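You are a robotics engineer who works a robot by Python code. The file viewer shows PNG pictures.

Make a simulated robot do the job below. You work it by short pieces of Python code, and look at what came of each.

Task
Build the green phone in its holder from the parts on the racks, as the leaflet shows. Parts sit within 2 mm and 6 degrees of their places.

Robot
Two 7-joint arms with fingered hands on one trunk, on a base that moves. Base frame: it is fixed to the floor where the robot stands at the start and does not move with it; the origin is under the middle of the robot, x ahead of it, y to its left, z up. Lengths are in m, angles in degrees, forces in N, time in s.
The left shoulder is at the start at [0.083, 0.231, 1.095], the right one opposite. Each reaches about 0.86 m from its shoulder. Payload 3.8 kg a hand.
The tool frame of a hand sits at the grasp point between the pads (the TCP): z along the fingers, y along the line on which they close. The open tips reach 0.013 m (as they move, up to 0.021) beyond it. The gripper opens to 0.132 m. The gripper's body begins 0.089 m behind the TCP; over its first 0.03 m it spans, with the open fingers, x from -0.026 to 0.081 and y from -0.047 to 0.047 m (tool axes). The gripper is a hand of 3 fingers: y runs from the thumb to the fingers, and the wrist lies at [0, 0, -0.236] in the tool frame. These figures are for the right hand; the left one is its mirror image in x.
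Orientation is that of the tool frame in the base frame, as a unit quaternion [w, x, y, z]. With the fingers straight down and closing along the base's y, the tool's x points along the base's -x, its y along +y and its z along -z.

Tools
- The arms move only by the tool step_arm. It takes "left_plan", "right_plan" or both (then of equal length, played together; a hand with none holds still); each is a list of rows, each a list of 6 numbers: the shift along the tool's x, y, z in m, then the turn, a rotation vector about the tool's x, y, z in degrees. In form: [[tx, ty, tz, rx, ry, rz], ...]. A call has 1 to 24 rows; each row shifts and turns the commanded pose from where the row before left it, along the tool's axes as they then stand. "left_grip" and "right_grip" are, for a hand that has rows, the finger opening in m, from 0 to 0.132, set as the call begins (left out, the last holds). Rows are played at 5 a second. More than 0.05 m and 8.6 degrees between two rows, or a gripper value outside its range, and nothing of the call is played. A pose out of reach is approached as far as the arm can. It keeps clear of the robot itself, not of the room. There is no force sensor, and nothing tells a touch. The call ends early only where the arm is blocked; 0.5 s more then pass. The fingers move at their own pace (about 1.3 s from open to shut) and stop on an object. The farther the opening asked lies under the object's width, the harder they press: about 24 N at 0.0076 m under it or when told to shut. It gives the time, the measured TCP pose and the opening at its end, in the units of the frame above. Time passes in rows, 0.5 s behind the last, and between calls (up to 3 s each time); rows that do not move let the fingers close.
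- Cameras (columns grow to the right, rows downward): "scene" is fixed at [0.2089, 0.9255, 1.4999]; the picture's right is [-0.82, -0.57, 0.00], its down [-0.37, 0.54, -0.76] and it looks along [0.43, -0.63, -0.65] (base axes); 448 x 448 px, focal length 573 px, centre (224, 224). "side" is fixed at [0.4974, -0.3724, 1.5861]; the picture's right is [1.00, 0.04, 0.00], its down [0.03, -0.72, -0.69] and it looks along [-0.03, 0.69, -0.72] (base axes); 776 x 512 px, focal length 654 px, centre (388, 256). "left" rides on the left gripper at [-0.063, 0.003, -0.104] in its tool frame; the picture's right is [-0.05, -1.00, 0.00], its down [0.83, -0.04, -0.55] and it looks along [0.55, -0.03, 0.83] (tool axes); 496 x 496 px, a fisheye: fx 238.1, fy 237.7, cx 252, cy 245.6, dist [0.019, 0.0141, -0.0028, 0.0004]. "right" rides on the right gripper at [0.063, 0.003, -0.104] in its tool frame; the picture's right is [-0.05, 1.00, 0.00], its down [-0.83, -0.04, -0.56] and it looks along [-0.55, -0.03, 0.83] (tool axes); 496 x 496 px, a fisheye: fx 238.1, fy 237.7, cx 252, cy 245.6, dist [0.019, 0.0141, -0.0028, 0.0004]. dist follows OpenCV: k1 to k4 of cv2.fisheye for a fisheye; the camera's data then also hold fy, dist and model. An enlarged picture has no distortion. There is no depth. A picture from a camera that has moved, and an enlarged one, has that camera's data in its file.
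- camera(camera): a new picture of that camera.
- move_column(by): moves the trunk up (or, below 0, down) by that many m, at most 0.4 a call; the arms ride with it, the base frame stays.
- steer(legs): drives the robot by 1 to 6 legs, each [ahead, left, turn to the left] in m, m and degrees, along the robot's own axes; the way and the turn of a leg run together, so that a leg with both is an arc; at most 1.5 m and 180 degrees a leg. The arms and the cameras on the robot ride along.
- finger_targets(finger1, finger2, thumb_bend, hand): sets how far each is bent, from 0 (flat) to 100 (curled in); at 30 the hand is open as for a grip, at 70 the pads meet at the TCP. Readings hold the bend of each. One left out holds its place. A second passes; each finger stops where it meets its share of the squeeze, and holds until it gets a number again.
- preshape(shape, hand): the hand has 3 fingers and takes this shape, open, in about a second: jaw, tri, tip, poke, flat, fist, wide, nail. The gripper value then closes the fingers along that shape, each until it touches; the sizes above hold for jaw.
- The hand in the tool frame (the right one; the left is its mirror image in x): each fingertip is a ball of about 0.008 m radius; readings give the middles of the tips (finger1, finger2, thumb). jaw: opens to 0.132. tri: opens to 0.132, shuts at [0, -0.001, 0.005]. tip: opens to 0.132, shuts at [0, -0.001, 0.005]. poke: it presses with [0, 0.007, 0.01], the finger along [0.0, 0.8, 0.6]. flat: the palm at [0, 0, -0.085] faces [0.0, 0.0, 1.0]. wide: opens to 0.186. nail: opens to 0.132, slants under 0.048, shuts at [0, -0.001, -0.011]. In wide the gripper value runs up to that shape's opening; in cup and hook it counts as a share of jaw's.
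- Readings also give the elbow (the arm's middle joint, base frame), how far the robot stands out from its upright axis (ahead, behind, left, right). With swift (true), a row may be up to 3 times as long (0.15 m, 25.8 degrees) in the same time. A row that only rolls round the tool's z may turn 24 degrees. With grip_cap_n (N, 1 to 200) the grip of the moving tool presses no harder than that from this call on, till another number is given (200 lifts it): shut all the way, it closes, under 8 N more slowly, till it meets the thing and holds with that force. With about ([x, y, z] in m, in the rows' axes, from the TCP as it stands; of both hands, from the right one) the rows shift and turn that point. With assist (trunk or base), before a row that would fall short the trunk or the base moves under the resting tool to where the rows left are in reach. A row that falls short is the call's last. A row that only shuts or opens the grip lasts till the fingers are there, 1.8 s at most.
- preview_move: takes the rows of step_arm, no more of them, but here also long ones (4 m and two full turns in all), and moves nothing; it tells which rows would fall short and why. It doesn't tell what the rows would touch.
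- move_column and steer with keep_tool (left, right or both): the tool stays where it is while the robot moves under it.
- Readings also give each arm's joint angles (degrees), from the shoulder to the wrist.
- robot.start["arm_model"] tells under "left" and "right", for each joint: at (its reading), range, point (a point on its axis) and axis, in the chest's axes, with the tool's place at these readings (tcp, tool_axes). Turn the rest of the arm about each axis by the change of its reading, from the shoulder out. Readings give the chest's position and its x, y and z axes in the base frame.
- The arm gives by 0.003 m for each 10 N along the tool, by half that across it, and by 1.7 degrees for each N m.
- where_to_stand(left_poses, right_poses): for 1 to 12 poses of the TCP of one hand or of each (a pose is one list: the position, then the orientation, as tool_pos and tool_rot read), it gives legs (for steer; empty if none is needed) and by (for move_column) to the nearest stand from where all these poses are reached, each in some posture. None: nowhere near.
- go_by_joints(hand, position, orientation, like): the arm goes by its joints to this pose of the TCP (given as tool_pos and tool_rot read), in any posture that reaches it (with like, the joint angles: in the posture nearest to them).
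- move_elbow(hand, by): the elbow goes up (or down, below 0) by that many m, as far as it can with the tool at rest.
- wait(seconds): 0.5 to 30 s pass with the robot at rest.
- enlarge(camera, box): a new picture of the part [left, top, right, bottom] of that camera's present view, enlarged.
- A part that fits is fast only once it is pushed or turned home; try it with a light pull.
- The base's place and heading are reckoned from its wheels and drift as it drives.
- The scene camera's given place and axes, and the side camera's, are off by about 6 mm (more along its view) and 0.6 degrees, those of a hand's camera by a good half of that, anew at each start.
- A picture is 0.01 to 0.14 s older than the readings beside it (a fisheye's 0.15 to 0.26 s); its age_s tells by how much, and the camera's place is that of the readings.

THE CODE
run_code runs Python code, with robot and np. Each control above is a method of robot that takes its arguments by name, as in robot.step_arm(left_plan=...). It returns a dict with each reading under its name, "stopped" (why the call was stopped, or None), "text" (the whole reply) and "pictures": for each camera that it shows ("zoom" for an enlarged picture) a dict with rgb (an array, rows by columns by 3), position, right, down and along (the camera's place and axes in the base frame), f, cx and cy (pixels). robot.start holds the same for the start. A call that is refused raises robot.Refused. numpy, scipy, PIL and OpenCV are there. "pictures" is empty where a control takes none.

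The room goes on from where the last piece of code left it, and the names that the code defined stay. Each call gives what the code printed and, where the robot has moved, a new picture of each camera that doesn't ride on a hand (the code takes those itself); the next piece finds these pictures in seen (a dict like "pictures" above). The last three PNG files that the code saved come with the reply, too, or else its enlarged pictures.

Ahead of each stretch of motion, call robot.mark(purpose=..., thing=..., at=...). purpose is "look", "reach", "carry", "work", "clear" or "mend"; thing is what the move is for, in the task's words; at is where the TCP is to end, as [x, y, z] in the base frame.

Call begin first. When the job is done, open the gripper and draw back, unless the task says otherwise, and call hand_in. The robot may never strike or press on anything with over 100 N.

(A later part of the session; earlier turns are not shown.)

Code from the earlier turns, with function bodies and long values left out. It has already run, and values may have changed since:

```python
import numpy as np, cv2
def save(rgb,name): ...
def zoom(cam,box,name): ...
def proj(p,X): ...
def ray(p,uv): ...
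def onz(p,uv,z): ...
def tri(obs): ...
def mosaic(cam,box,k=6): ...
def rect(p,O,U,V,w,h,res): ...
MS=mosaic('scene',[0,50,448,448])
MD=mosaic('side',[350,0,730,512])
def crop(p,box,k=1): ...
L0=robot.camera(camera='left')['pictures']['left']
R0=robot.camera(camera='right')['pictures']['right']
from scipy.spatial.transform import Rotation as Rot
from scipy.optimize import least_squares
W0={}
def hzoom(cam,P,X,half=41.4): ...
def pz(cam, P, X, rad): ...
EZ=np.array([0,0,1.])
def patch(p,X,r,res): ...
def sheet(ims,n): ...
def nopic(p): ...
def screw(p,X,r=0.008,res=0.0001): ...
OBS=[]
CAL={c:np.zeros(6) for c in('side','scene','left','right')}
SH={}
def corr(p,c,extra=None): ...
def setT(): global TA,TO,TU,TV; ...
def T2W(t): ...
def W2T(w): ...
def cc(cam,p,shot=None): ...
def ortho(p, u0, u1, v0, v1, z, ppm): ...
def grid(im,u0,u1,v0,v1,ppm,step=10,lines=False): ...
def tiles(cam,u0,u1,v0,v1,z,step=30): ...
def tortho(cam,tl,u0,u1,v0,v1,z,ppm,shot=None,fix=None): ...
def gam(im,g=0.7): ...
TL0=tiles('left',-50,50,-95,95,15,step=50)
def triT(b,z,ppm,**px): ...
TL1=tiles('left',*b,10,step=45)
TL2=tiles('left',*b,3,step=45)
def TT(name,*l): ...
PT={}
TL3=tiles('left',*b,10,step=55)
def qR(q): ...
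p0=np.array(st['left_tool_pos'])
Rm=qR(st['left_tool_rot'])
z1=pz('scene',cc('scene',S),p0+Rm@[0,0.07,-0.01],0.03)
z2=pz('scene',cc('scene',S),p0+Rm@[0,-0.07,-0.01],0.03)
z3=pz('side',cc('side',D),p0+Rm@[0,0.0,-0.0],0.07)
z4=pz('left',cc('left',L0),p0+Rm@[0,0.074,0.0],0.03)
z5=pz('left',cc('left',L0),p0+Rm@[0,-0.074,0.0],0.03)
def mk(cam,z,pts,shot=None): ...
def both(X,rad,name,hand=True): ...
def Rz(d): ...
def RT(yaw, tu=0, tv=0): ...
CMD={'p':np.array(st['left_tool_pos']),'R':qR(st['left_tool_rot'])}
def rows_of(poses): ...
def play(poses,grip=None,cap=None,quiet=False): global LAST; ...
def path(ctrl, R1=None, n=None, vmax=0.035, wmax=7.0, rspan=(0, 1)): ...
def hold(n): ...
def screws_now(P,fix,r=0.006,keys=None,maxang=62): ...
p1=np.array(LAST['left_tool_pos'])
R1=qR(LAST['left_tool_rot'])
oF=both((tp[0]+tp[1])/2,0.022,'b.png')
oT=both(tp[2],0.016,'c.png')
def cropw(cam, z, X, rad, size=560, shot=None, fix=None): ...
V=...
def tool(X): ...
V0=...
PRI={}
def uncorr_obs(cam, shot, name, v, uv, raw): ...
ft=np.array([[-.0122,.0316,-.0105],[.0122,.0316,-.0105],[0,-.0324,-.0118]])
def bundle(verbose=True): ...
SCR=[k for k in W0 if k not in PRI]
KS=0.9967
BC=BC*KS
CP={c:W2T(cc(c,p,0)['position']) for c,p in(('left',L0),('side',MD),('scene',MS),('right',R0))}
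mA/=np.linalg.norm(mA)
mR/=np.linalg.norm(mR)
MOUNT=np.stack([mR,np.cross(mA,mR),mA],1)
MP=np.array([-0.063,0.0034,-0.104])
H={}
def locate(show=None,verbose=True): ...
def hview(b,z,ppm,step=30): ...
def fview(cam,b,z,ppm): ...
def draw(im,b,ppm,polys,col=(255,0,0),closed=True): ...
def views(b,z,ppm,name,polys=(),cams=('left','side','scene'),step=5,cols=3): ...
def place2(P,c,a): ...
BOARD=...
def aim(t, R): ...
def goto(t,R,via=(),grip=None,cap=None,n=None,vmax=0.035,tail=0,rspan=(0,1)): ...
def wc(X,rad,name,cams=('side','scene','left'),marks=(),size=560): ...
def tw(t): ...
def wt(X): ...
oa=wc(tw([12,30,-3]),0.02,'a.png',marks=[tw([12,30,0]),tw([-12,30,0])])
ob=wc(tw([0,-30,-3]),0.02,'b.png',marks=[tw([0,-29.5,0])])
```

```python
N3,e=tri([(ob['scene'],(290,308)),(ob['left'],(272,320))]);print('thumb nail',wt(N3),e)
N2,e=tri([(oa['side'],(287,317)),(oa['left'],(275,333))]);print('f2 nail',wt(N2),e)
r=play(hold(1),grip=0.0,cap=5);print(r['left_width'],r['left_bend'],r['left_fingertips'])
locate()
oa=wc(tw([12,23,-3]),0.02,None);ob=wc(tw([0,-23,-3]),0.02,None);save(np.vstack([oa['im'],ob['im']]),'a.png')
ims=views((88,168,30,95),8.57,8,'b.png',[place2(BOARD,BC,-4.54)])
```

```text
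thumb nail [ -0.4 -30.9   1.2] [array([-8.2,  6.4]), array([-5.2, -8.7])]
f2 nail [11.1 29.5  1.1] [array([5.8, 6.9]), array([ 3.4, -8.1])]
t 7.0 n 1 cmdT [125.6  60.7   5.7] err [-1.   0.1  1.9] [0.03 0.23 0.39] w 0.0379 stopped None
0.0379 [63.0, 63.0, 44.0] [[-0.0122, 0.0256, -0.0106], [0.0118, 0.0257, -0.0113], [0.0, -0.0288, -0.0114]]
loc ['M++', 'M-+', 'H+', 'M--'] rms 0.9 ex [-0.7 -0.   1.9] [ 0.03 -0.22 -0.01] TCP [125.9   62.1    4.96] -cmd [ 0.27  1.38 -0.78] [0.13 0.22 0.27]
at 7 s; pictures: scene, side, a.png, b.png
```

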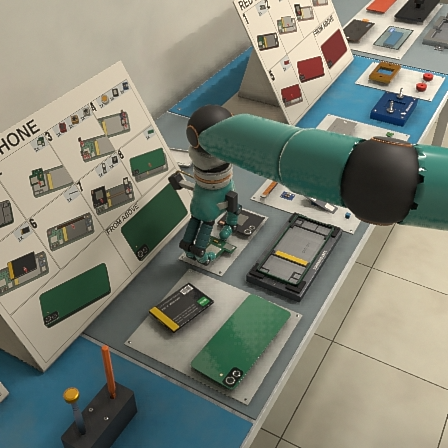

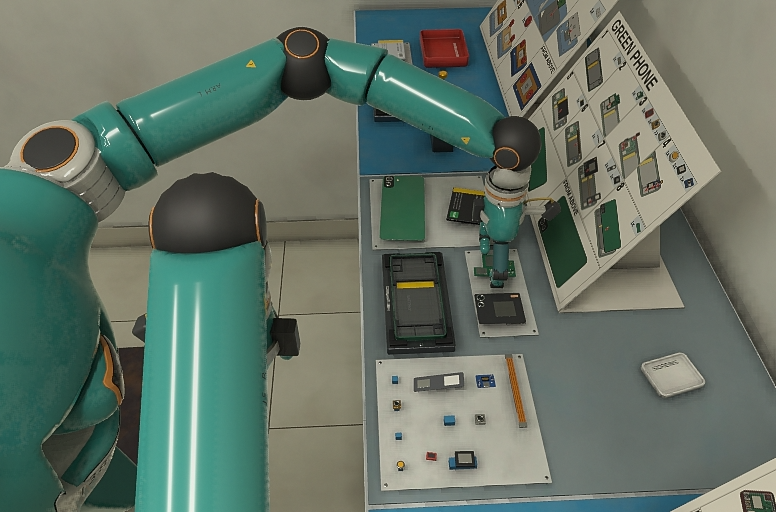

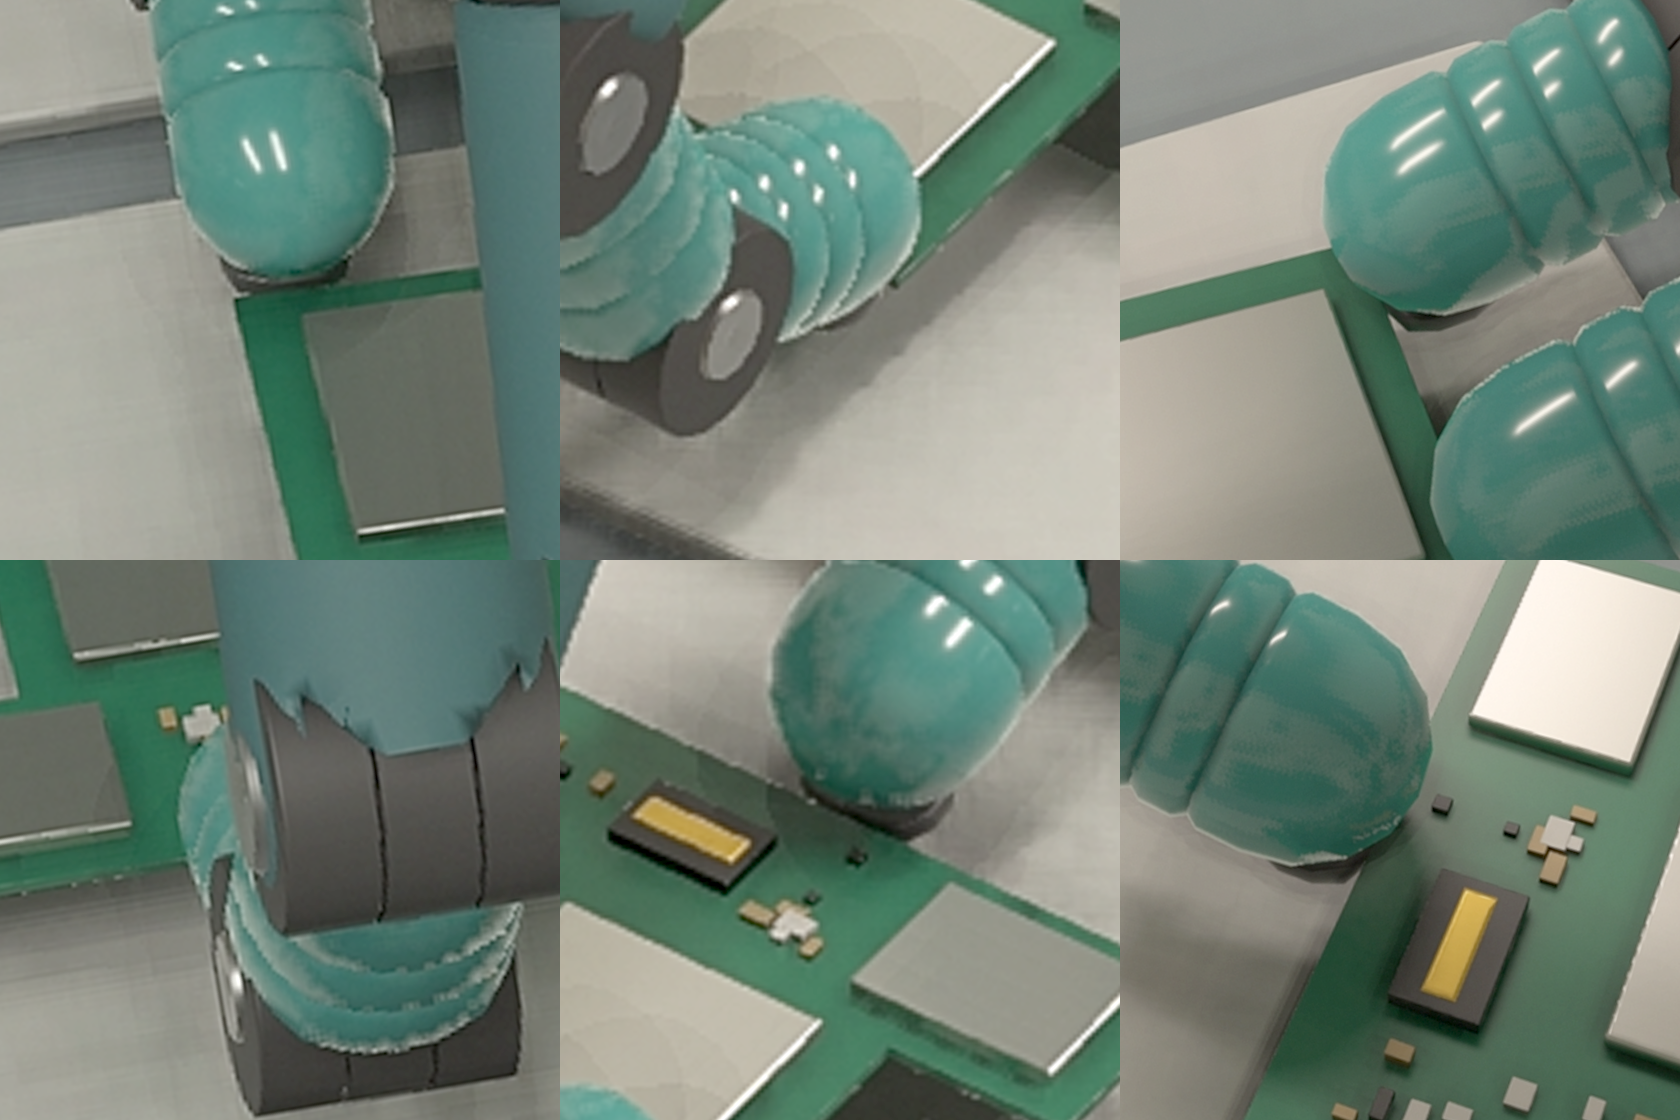

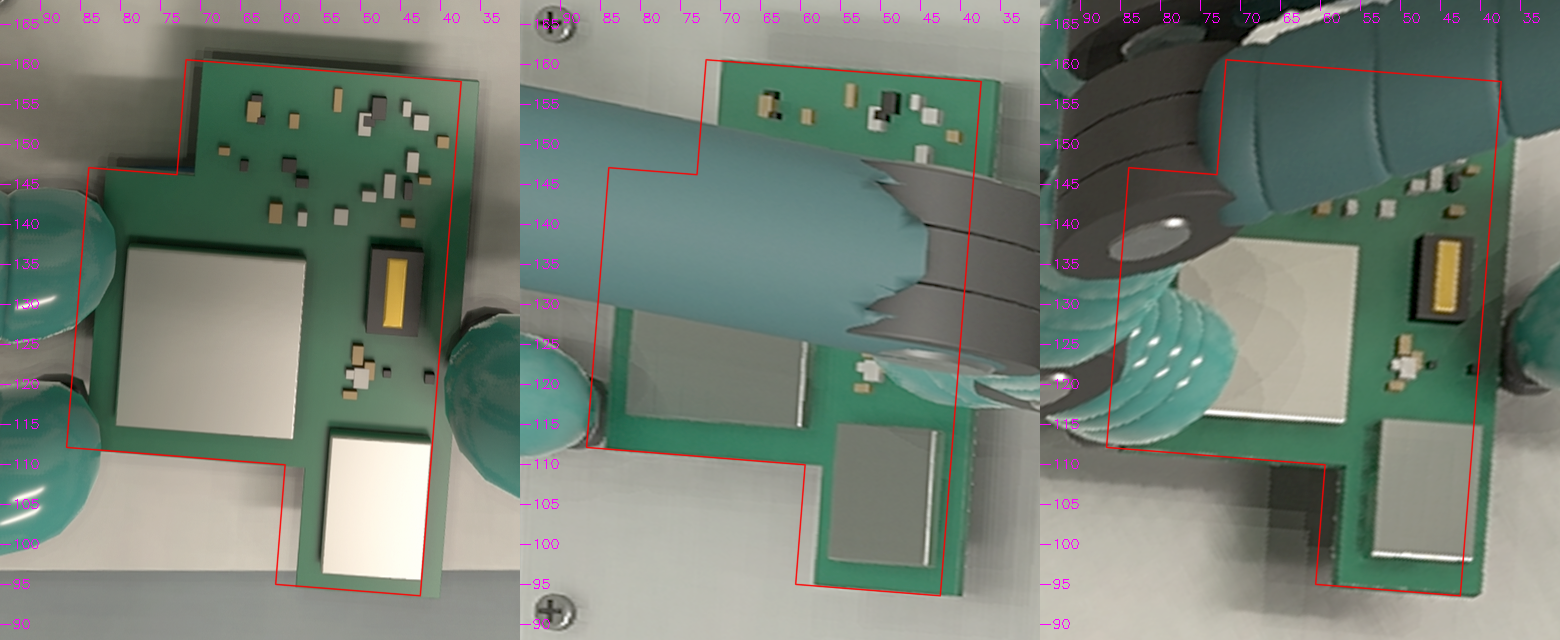

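```python
locate(show='c.png')
robot.mark(purpose='carry',thing='main board',at=[float(x) for x in T2W([0,55.5,20])])
def rel(d,n=None,R=None,grip=None,cap=None,tail=0,lin=False,quiet=False):
    q=CMD['p']+(d[0]*TU+d[1]*TV+d[2]*EZ)*1e-3
    if lin: ps=[(CMD['p']+(q-CMD['p'])*k/n,CMD['R']) for k in range(1,n+1)]
    else: ps=path([q],R,n=n)
    return play(ps+[ps[-1]]*tail,grip=grip,cap=cap,quiet=quiet)
p=CMD['p'];r=play([(p+EZ*h*1e-3,CMD['R']) for h in(0.7,1.4,2.1,3,4.5,7,10)]);print(r['left_width'],r['left_bend'],r['left_fingertips'])
locate()
oa=wc(tw([12,23,-3]),0.02,None);ob=wc(tw([0,-23,-3]),0.02,None);save(np.vstack([oa['im'],ob['im']]),'a.png')
ims=views((88,168,30,95),17,8,'b.png',[place2(BOARD,BC+[0,-2],-4.54)])
```

```text
loc ['M++', 'M-+', 'H+', 'M--'] rms 0.8 ex [-0.7 -0.   1.9] [ 0.04 -0.22 -0.  ] TCP [125.88  62.09   4.95] -cmd [ 0.25  1.37 -0.79] [0.13 0.22 0.27]
t 8.9 n 7 cmdT [125.6  60.7  15.7] err [1.4 0.6 0.2] [0.03 0.23 0.39] w 0.0379 stopped None
0.0379 [63.0, 63.0, 44.0] [[-0.0122, 0.0256, -0.0106], [0.0118, 0.0257, -0.0113], [0.0, -0.0288, -0.0114]]
loc ['B--', 'M++', 'M-+', 'S++', 'H+', 'M--'] rms 0.2 ex [-0.5 -1.1  1.5] [-0.01 -0.01 -0.01] TCP [126.42  61.91  14.11] -cmd [ 0.79  1.2  -1.64] [0.11 0.17 0.27]
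at 9 s; pictures: scene, side, c.png, a.png, b.png
```

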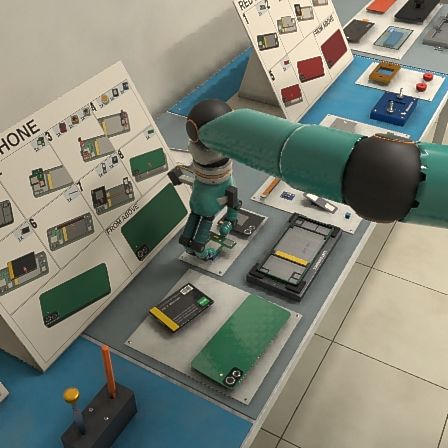

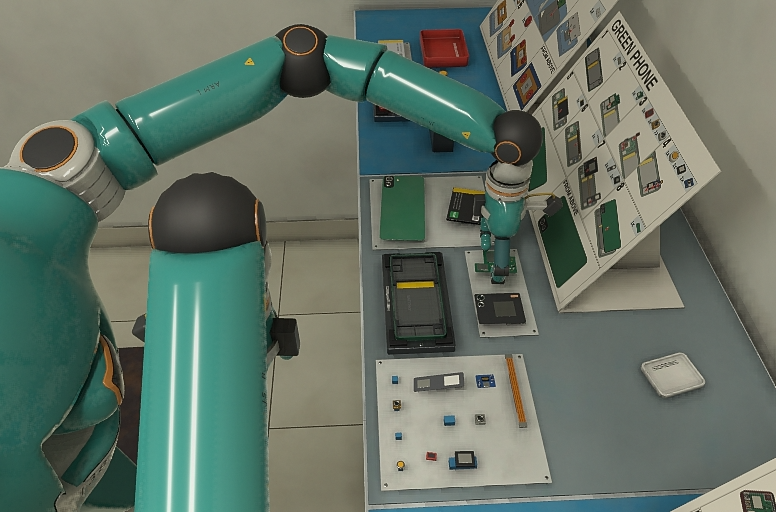

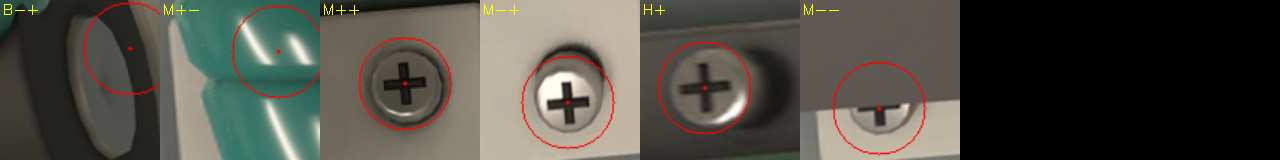

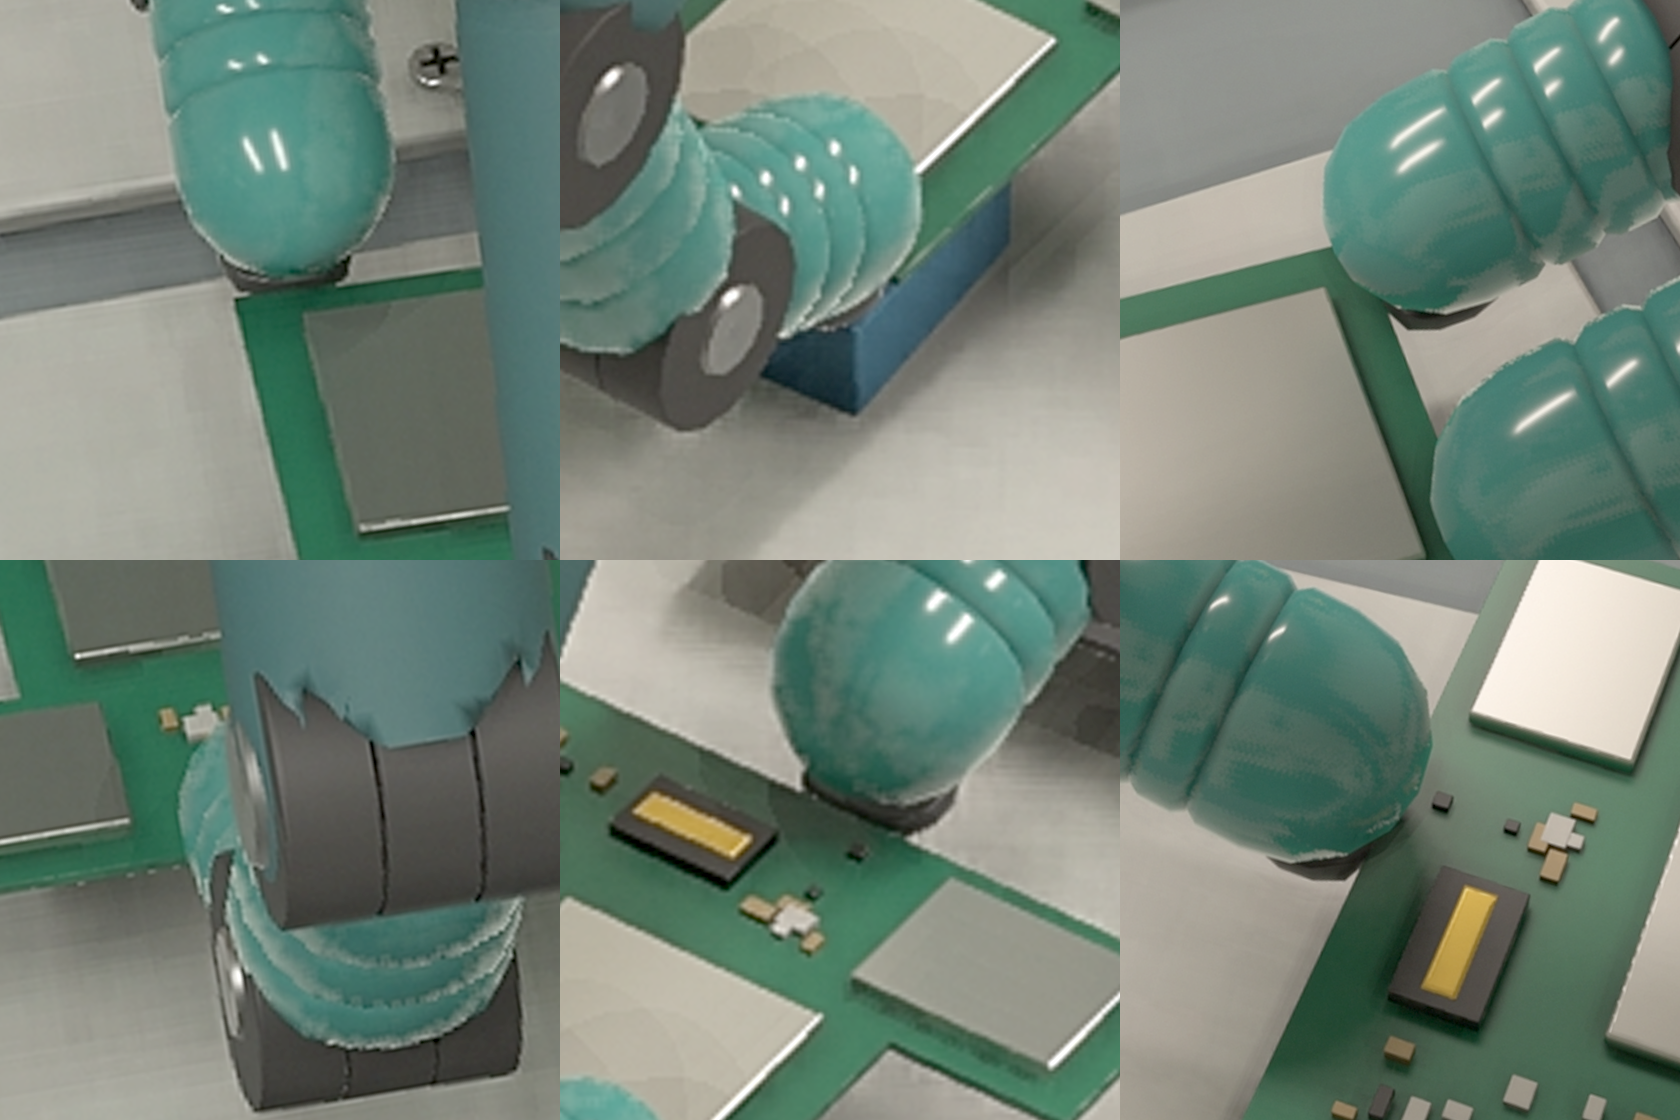

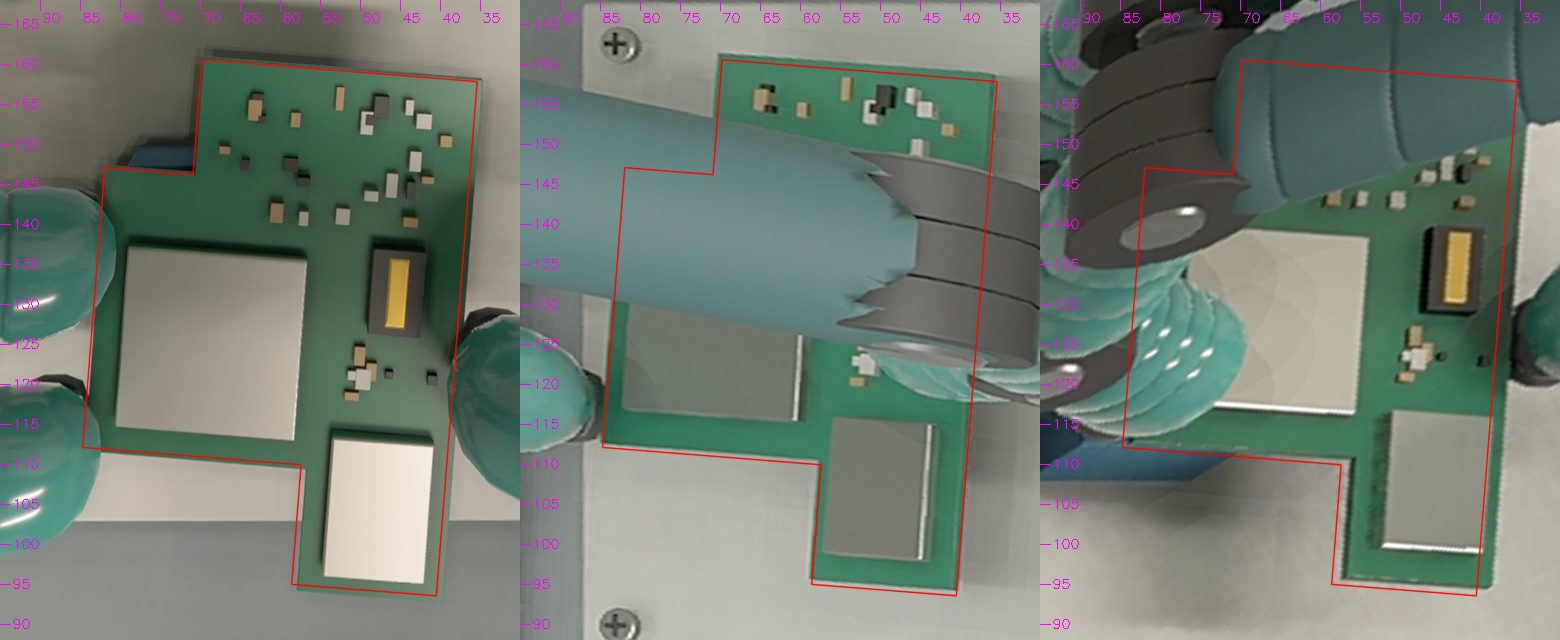

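```python
oa=wc(tw([10,22,-3]),0.008,None);ob=wc(tw([0,-24,-3]),0.008,None);save(np.vstack([oa['im'],ob['im']]),'a.png')
```

```text
at 9 s; pictures: a.png
```

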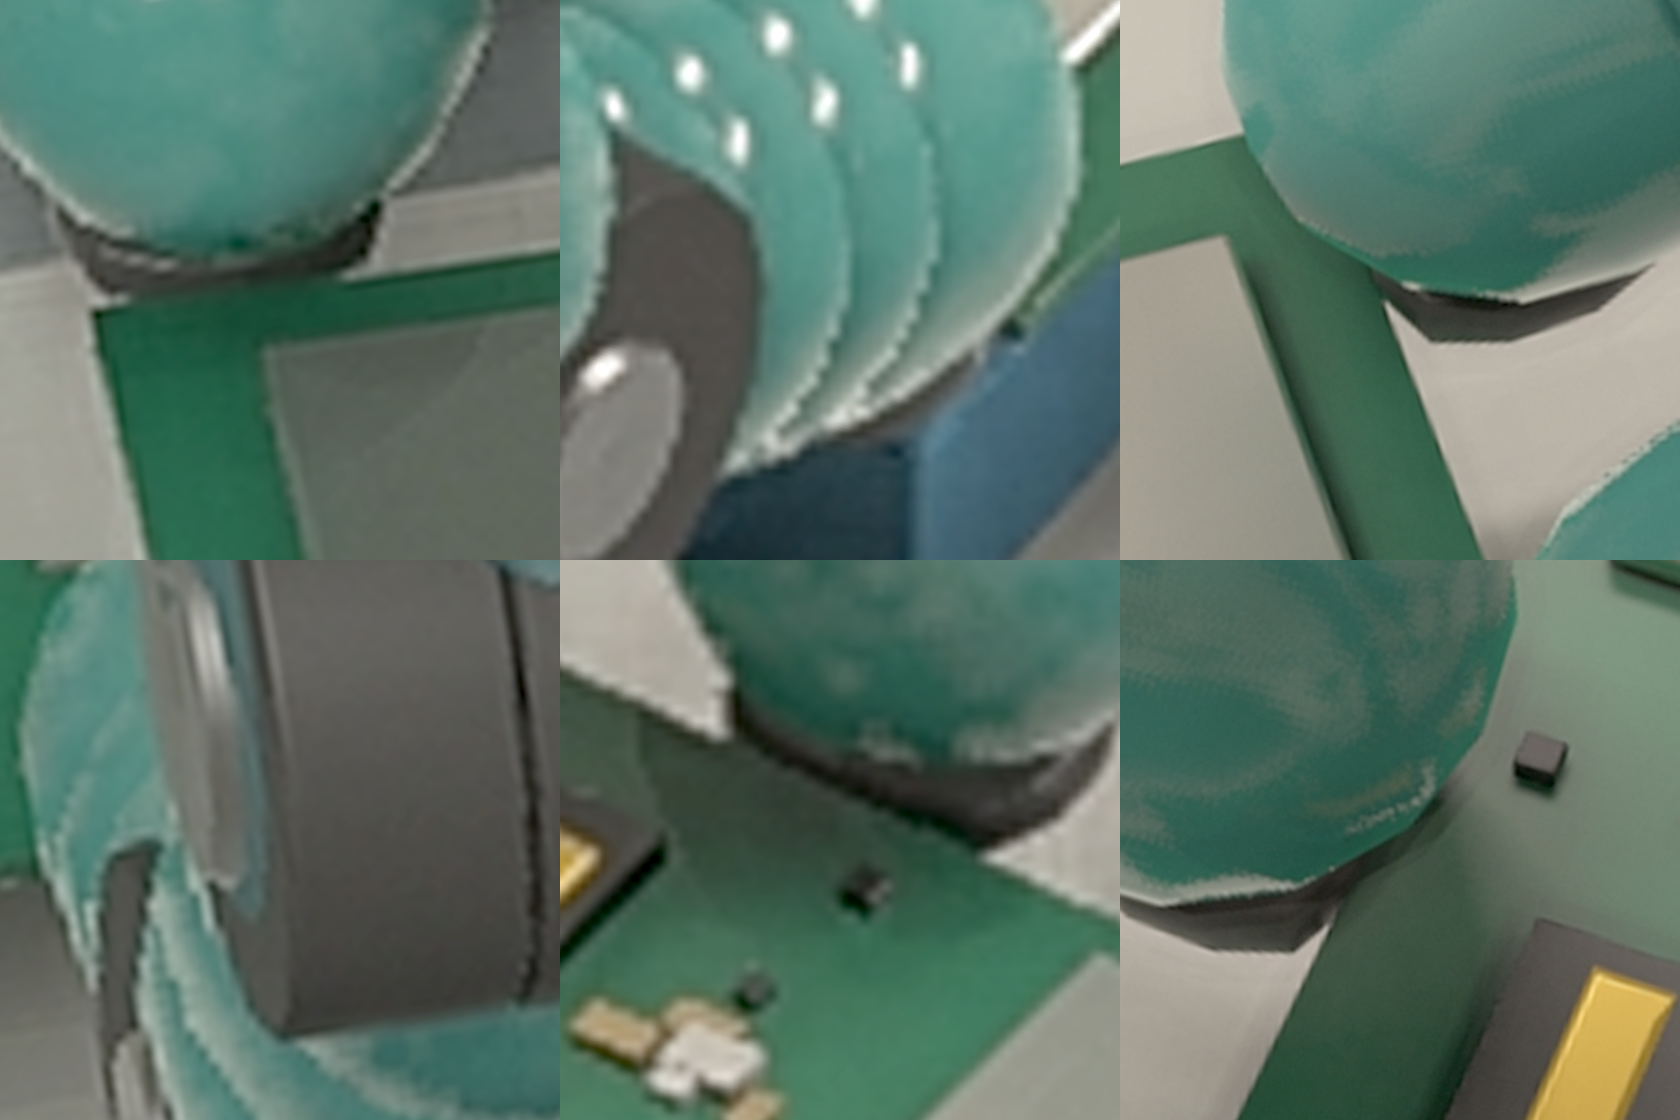

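```python
for a,b_ in(((345,272),(264,297)),((372,245),(310,342)),((383,205),(415,342)),((345,272),(310,342))):
    X,e=tri([(oa['side'],a),(oa['left'],b_)]);print(a,b_,wt(X),e)
X,e=tri([(oa['side'],(93,314)),(oa['scene'],(452,322))]);print('board corner',wt(X),e)
X,e=tri([(oa['side'],(263,348)),(oa['left'],(105,236))]);print('shield corner',wt(X),e)
for a,b_ in(((190,170),(215,360)),((190,170),(175,388)),((175,140),(175,388)),((175,140),(95,388))):
    X,e=tri([(ob['scene'],a),(ob['left'],b_)]);print(a,b_,wt(X),e)
X,e=tri([(ob['scene'],(305,322)),(ob['left'],(420,192))]);print('smd',wt(X),e)
b=(88,168,30,95)
def triV(b,z,ppm,cols=3,order=('left','side','scene'),**px):
    W=int(round((b[3]-b[2])*ppm));Hh=int(round((b[1]-b[0])*ppm));q={}
    for c,(x,y) in px.items():
        i=order.index(c);q[c]=(x-(i%cols)*W,y-(i//cols)*Hh)
    return triT(b,z,ppm,**q)
for d in(dict(left=(480,79),side=(993,75)),dict(left=(440,599),side=(954,591),scene=(1491,588)),dict(left=(297,589),side=(811,579),scene=(1345,577)),dict(left=(200,57),side=(718,54))):
    X,e=triV(b,17,8,**d);print(X,e,wt(T2W(X)))
```

```text
(345, 272) (264, 297) [ 8.5 20.9 -4.3] [array([-5.2, -5.7]), array([-3.4,  7.1])]
(372, 245) (310, 342) [ 7.3 22.1 -3.8] [array([2.2, 2.4]), array([ 1.4, -3. ])]
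(383, 205) (415, 342) [ 6.6 24.8 -2.9] [array([-5.3, -5.9]), array([-3.5,  7.3])]
(345, 272) (310, 342) [ 8.  22.3 -2.6] [array([1.7, 1.8]), array([ 1.1, -2.3])]
board corner [15.5 21.  -3.6] [array([ 3.2, -2. ]), array([3.3, 2. ])]
shield corner [11.4 17.3 -5.2] [array([-1. , -1.1]), array([-0.6,  1.4])]
(190, 170) (215, 360) [ -3.8 -24.6  -4.6] [array([-8.8,  6.4]), array([-6.2, -9.3])]
(190, 170) (175, 388) [ -4.5 -25.5  -3.5] [array([-9.2,  6.6]), array([-6.4, -9.6])]
(175, 140) (175, 388) [ -5.  -25.4  -4.5] [array([-11.4,   8.2]), array([ -8.1, -12. ])]
(175, 140) (95, 388) [ -5.6 -27.2  -3.4] [array([ 6.2, -4.6]), array([4.5, 6.6])]
smd [  3.  -20.9  -5.1] [array([-0.4,  0.3]), array([-0.2, -0.4])]
[158.36  35.17  17.8 ] 0.02 [-33.9 -24.2  -3.7]
[93.93 39.93 18.03] 0.25 [ 30.7 -24.4  -4. ]
[95.36 57.81 17.99] 0.09 [30.6 -6.5 -3.9]
[161.05  69.9   17.44] 0.08 [-33.9  10.7  -3.3]
at 9 s; pictures: none, as the robot has not moved
```

```python
OBJ={}
def set_held(c,yaw,tu=0,tv=0):
    # the held part is now at table point c (mm) with this yaw
    Ro=Rot.from_rotvec(np.radians(tu)*TU+np.radians(tv)*TV).as_matrix()@Rz(np.degrees(TA)+yaw)
    OBJ['c']=H['R'].T@(T2W(c)-H['p']);OBJ['R']=H['R'].T@Ro;print('held at',(OBJ['c']*1e3).round(2))
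def held_now():
    c=W2T(H['p']+H['R']@OBJ['c']);Ro=Rz(-np.degrees(TA))@H['R']@OBJ['R'];e=Rot.from_matrix(Ro).as_euler('zxy',degrees=True)
    return c,e
def tool_for(c,yaw=0,tu=0,tv=0):
    Ro=Rot.from_rotvec(np.radians(tu)*TU+np.radians(tv)*TV).as_matrix()@Rz(np.degrees(TA)+yaw)
    R=Ro@OBJ['R'].T;return W2T(T2W(c)-R@OBJ['c']),R
c=place2([[32.24,22.77]],[93.93,39.93],-4.23)[0];set_held([c[0],c[1],17.8],-4.23)
t,R=tool_for([0,55.35,25.5]);now=W2T(H['p'])
goto(t,R,via=[now+[0,0,30],t+[0,0,25]],vmax=0.025)
locate();c,e=held_now();print(c,e)
ims=views((-40,40,25,88),c[2],9,'a.png',[place2(BOARD,[0,55.35],0)],cols=3)
```

```text
held at [-1.47 -1.54 -3.69]
t 11.1 n 9 cmdT [-2.3 55.7 23.4] err [ 1.1 -1.   0.7] [ 0.04 -0.01  0.17] w 0.0375 stopped None
loc ['M+-', 'S+-'] rms 0.2 ex [-0.3  2.   1.6] [-0.16  0.11 -0.12] TCP [-2.86 55.96 22.7 ] -cmd [-0.61  0.26 -0.74] [-0.02  0.11  0.34]
[-1.402  54.4257 26.4005] [ 0.0701 -0.1342 -0.0573]
at 11 s; pictures: scene, side, a.png
```

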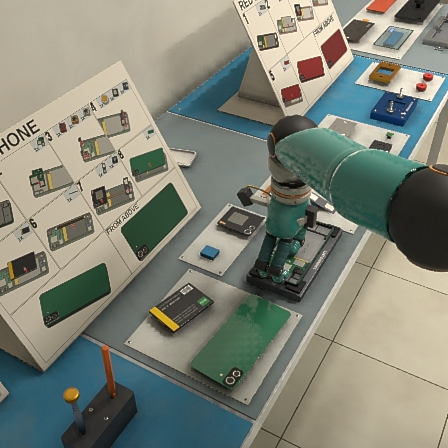

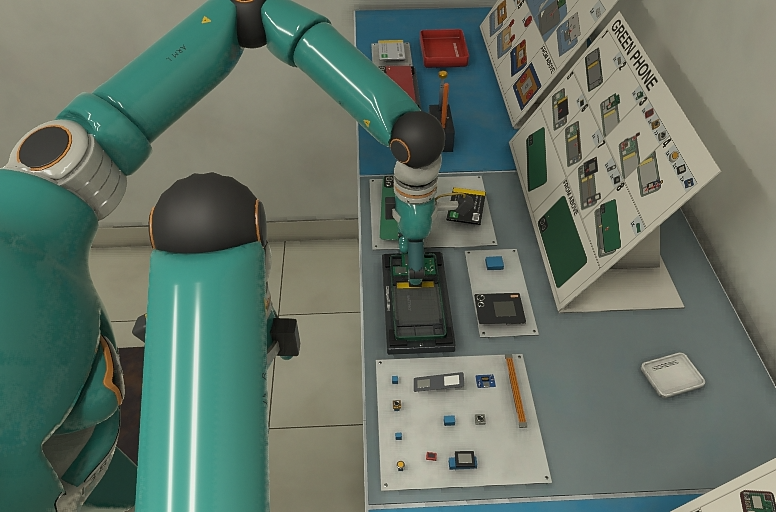

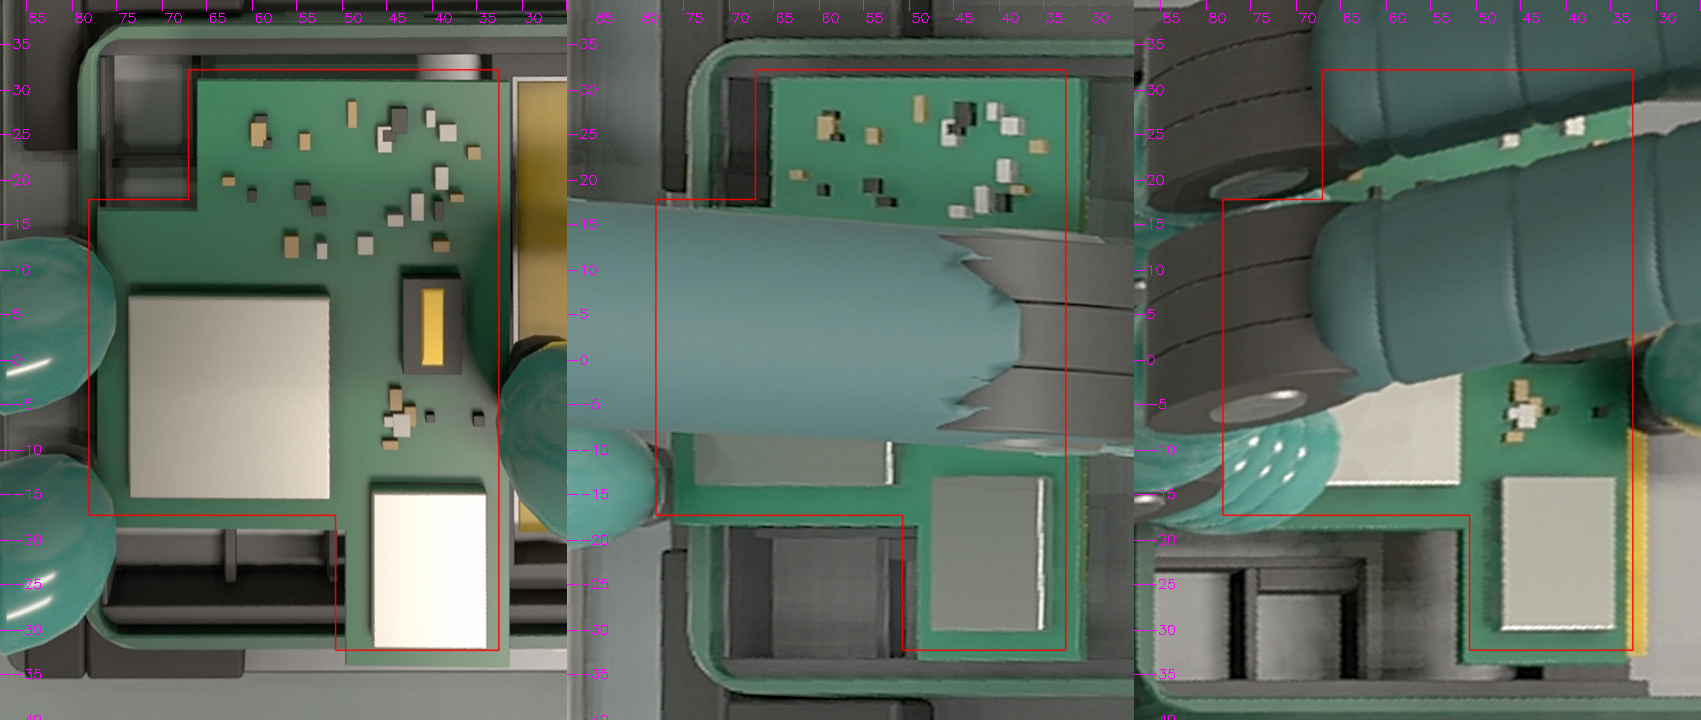

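```python
save(cv2.resize(H['P']['rgb'],None,fx=1.8,fy=1.8,interpolation=cv2.INTER_CUBIC),'a.png')
# planar landmarks from the first pictures
def ref_patch(tl,t,r,ppm=12): return tortho('left',tl,t[0]-r,t[0]+r,t[1]-r,t[1]+r,t[2],ppm,0)
def gray(im): return cv2.cvtColor(im,cv2.COLOR_RGB2GRAY).astype(np.float32)
def ncc(g,T):
    c=cv2.matchTemplate(g,T,cv2.TM_CCOEFF_NORMED);c2=c[1:-1,1:-1];j,i=np.unravel_index(c2.argmax(),c2.shape);i+=1;j+=1
    di=(c[j,i+1]-c[j,i-1])/2/max(2*c[j,i]-c[j,i+1]-c[j,i-1],1e-6);dj=(c[j+1,i]-c[j-1,i])/2/max(2*c[j,i]-c[j+1,i]-c[j-1,i],1e-6)
    return i+np.clip(di,-1,1)-(c.shape[1]-1)/2,j+np.clip(dj,-1,1)-(c.shape[0]-1)/2,c[j,i]
def match(q,t,T,sr,ppm=12):
    r=T.shape[0]/2/ppm+sr;g=gray(ortho(q,t[0]-r,t[0]+r,t[1]-r,t[1]+r,t[2],ppm));dx,dy,s=ncc(g,T)
    return np.array([t[0]-dy/ppm,t[1]-dx/ppm,t[2]]),s
LM={}
def add_lm(name,tl,t,r):
    t=np.array(t,float)
    for it in range(2):
        T=gray(ref_patch(tl,t,r));ob=[(cc('left',L0,0),proj(cc('left',L0,0),T2W(t))[0])];ss=[]
        for c,M in(('side',MD),('scene',MS)):
            m,s=match(cc(c,M),t,T,2);ss.append(round(float(s),2))
            if s>0.6:ob.append((cc(c,M),proj(cc(c,M),T2W(m))[0]))
        X=W2T(tri(ob)[0]) if len(ob)>1 else t
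        if it==0:t[2]=X[2]
    LM[name]=(t,T);print(name,t.round(2),X.round(2),ss)
for i,v in enumerate((23,14,5,-4,-13,-21)):add_lm('txt%d'%i,TL0,[-41.8,v,9.9],3.5)
for i,(u,v) in enumerate(((28.1,17),(-28.1,17))):add_lm('yel%d'%i,TL0,[u,v,12.4],1.5)
for i,v in enumerate((-3,-13,-23)):add_lm('bat%d'%i,TL0,[-12,v,12.4],4)
for i,(u,v) in enumerate(((44.4,62.4),(-44.4,62.4),(44.4,88.6),(-44.4,88.6),(44.4,-88.6),(-44.4,-88.6),(44.4,-62.4),(-44.4,-62.4))):add_lm('blk%d'%i,TL0,[u,v,14.2],1.5)
```

```text
txt0 [-41.8   23.     9.74] [-41.86  22.99   9.74] [0.97, 0.98]
txt1 [-41.8   14.     9.75] [-41.86  13.98   9.74] [0.97, 0.98]
txt2 [-41.8    5.     9.75] [-41.86   4.98   9.75] [0.96, 0.98]
txt3 [-41.8   -4.     9.75] [-41.85  -4.03   9.75] [0.96, 0.98]
txt4 [-41.8  -13.     9.76] [-41.84 -13.     9.76] [0.96, 0.97]
txt5 [-41.8  -21.     9.77] [-41.83 -20.99   9.77] [0.94, 0.97]
yel0 [28.1 17.  12.4] [28.1 17.  12.4] [0.41, 0.33]
yel1 [-28.1   17.     9.13] [-28.62  16.06   6.09] [0.43, 0.73]
bat0 [-12.    -3.    12.34] [-12.02  -3.02  12.34] [0.12, 0.96]
bat1 [-12.   -13.    12.34] [-12.02 -13.01  12.35] [0.18, 0.96]
bat2 [-12.   -23.    12.34] [-12.02 -23.01  12.33] [0.13, 0.96]
blk0 [44.4  62.4  14.13] [44.36 62.38 14.13] [0.57, 0.98]
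blk1 [-44.4   62.4   14.06] [-44.55  62.9   15.01] [0.6, 0.96]
blk2 [44.4  88.6  13.46] [44.25 87.63 13.49] [0.82, 0.9]
blk3 [-44.4   88.6   12.51] [-44.39  88.6   10.58] [0.78, 0.92]
blk4 [ 44.4  -88.6   14.91] [ 44.29 -88.41  14.97] [0.65, 0.86]
blk5 [-44.4  -88.6   14.83] [-44.64 -88.45  14.82] [0.67, 0.83]
blk6 [ 44.4  -62.4   15.93] [ 43.2  -61.45  16.97] [0.84, 0.92]
blk7 [-44.4  -62.4   12.85] [-44.66 -62.25  11.85] [0.85, 0.92]
at 11 s; pictures: a.png
```

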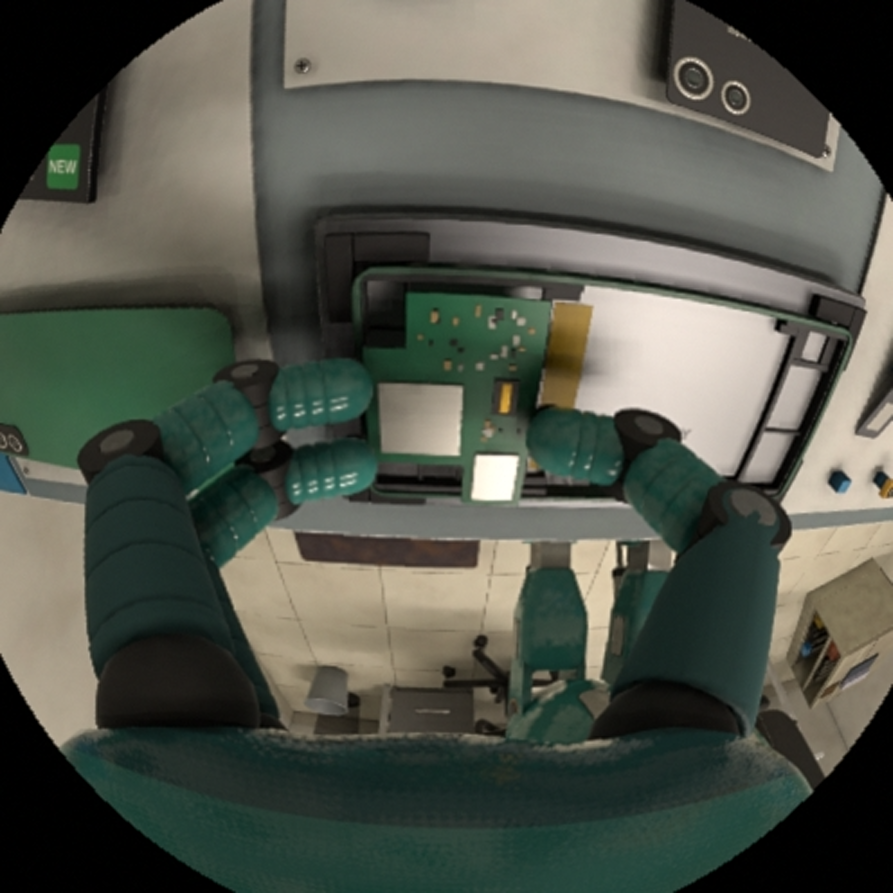

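```python
for k in list(LM):
    if k.startswith('blk') and k!='blk0' or k.startswith('yel'):del LM[k]
def k3(*a): return np.array(a)*KS
add_lm('uc0',TL1,k3(97.18,-4.49,9.0),6);add_lm('uc1',TL1,k3(95.6,-18.4,9.0),5);add_lm('uc2',TL1,k3(114.74,-14.04,8.8),3);add_lm('uc3',TL1,k3(114.41,-42.35,8.8),3)
add_lm('bt0',TL3,k3(78,178.5,12.5),6);add_lm('bt1',TL3,k3(88,205,12.5),5);add_lm('bt2',TL3,k3(94,228,12.5),5);add_lm('bt3',TL3,k3(114,170,12.5),5)
add_lm('bc0',TL3,k3(-27.83,281.8,10.4),6);add_lm('bc1',TL3,k3(-30.13,268,10.4),5)
add_lm('lc0',TL2,k3(67.97,-205.59,4),4)
for k in('txt0','txt1','txt2','txt3','txt4','txt5','bat0','bat1','bat2','blk0'):LM[k]=(LM[k][0],LM[k][1])
import itertools
SCT=None
def locate(show=None,verbose=True):
    P=robot.camera(camera='left')['pictures']['left'];x0=np.array([0,0,.0008,0,0,0]);Pc=corr(P,CAL['left'],x0);cand=[];ims=[]
    for k in SCR+list(LM):
        X=W0[k] if k in SCR else T2W(LM[k][0]);d=X-Pc['position'];dist=np.linalg.norm(d);d=d/dist
        if d@Pc['along']<np.cos(np.radians(72)) or -d[2]<0.36 or dist>0.45:continue
        u,v=proj(Pc,X)[0]
        if not(8<u<488 and 8<v<400):continue
        try:z=pz('left',Pc,X,0.012)
        except Exception as ex:continue
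        zc=corr(z,CAL['left'],x0)
        if k in SCR:
            uv,im=screw(zc,X,r=0.0055)
            # quality: the cross must be point-symmetric and cross-like
            g=gray(patch(zc,onz(zc,uv,X[2]),0.0016,0.0001));g=cv2.GaussianBlur(g,(0,0),1.2)
            yy,xx=(np.mgrid[0:32,0:32]-15.5)*.1;a=np.radians(5);uu=xx*np.cos(a)-yy*np.sin(a);vv=xx*np.sin(a)+yy*np.cos(a)
            Tm=-cv2.GaussianBlur((((abs(uu)<.3)&(abs(vv)<1.5))|((abs(vv)<.3)&(abs(uu)<1.5))).astype(np.float32),(0,0),1.5);m=np.hypot(uu,vv)<1.6
            s=np.corrcoef(g[m],Tm[m])[0,1];ok=s>0.68
        else:
            m,s=match(zc,LM[k][0],LM[k][1],3.5);uv=proj(zc,T2W(m))[0];ok=s>0.86;im=cv2.resize(patch(zc,T2W(m),.006,.0001),(160,160))
        cv2.putText(im,'%s %.2f'%(k,s),(2,14),0,.5,(255,255,0));ims.append(im)
        if ok:cand.append((k,nopic(z),uv,X))
    def errs(x,idx):
        o=[]
        for i in idx:
            k,p,uv,X=cand[i];q=corr(p,CAL['left'],x);d=ray(q,uv);w=X-q['position'];o.append((w-d*(w@d))/(0.00004+0.0002*np.linalg.norm(w)))
        return np.array(o).reshape(-1,3)
    def fit(idx,x,loss='linear'): return least_squares(lambda x:np.r_[errs(x,idx).ravel(),(x-x0)[:3]/.001,x[3:]/np.radians(.12)],x,x_scale=1e-3,loss=loss,f_scale=2).x
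    idx=list(range(len(cand)));x=fit(idx,x0,'soft_l1');x=fit(idx,x,'cauchy');e=np.linalg.norm(errs(x,idx),axis=1);idx=[i for i in idx if e[i]<3.5]
    x=fit(idx,x);e=np.linalg.norm(errs(x,idx),axis=1)
    fix=lambda p,x=x:corr(p,CAL['left'],x)
    q=fix(P);A=np.stack([q['right'],q['down'],q['along']],1)
    An=A@Rot.from_rotvec(CAL['left'][3:]).as_matrix().T;Cn=q['position']-An@CAL['left'][:3]
    Rt=An@MOUNT.T;pt=Cn-Rt@MP
    H.update(P=P,ex=x,fix=fix,p=pt,R=Rt,Pc=q,n=len(idx));CP['left']=W2T(q['position'])
    B=np.stack([TU,TV,EZ]);dr=B@np.degrees(Rot.from_matrix(Rt@CMD['R'].T).as_rotvec())
    H['dp']=W2T(pt)-W2T(CMD['p']);H['dr']=dr
    if verbose:print('loc %d/%d'%(len(idx),len(cand)),' '.join(cand[i][0] for i in idx),'rms',e.mean().round(1),'ex',(x[:3]*1e3).round(1),np.degrees(x[3:]).round(2),'TCP',W2T(pt).round(2),'-cmd',H['dp'].round(2),dr.round(2))
    if show:save(sheet(ims,9),show)
    return H
locate(show='a.png');print(held_now())
```

```text
uc0 [96.86 -4.48  8.8 ] [96.85 -4.45  8.8 ] [0.87, 0.92]
uc1 [ 95.28 -18.34   8.81] [ 95.28 -18.32   8.81] [0.87, 0.92]
uc2 [114.36 -13.99   8.84] [114.35 -13.99   8.84] [0.99, 0.99]
uc3 [114.03 -42.21   8.81] [114.04 -42.22   8.81] [0.98, 0.99]
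bt0 [ 77.74 177.91  12.47] [ 77.74 177.94  12.47] [0.98, 0.99]
bt1 [ 87.71 204.32  12.45] [ 87.73 204.36  12.44] [0.88, 0.97]
bt2 [ 93.69 227.25  12.46] [ 93.72 227.29  12.46] [0.88, 0.97]
bt3 [113.62 169.44  12.49] [113.66 169.51  12.48] [0.75, 0.94]
bc0 [-27.74 280.87  10.32] [-27.73 280.87  10.32] [0.95, 0.94]
bc1 [-30.03 267.12  10.31] [-30.02 267.12  10.31] [0.94, 0.94]
lc0 [  67.75 -204.91    3.83] [  67.73 -204.91    3.83] [0.74, 0.88]
loc 9/10 B+- M+- M-- uc0 uc1 uc2 uc3 bt0 bc1 rms 0.5 ex [-0.7  0.8  2.8] [-0.14 -0.08 -0.03] TCP [-2.54 56.77 21.01] -cmd [-0.29  1.07 -2.43] [0.08 0.1  0.16]
(array([-1.0816, 55.2228, 24.711 ]), array([-0.1126, -0.0298, -0.0673]))
at 11 s; pictures: a.png
```

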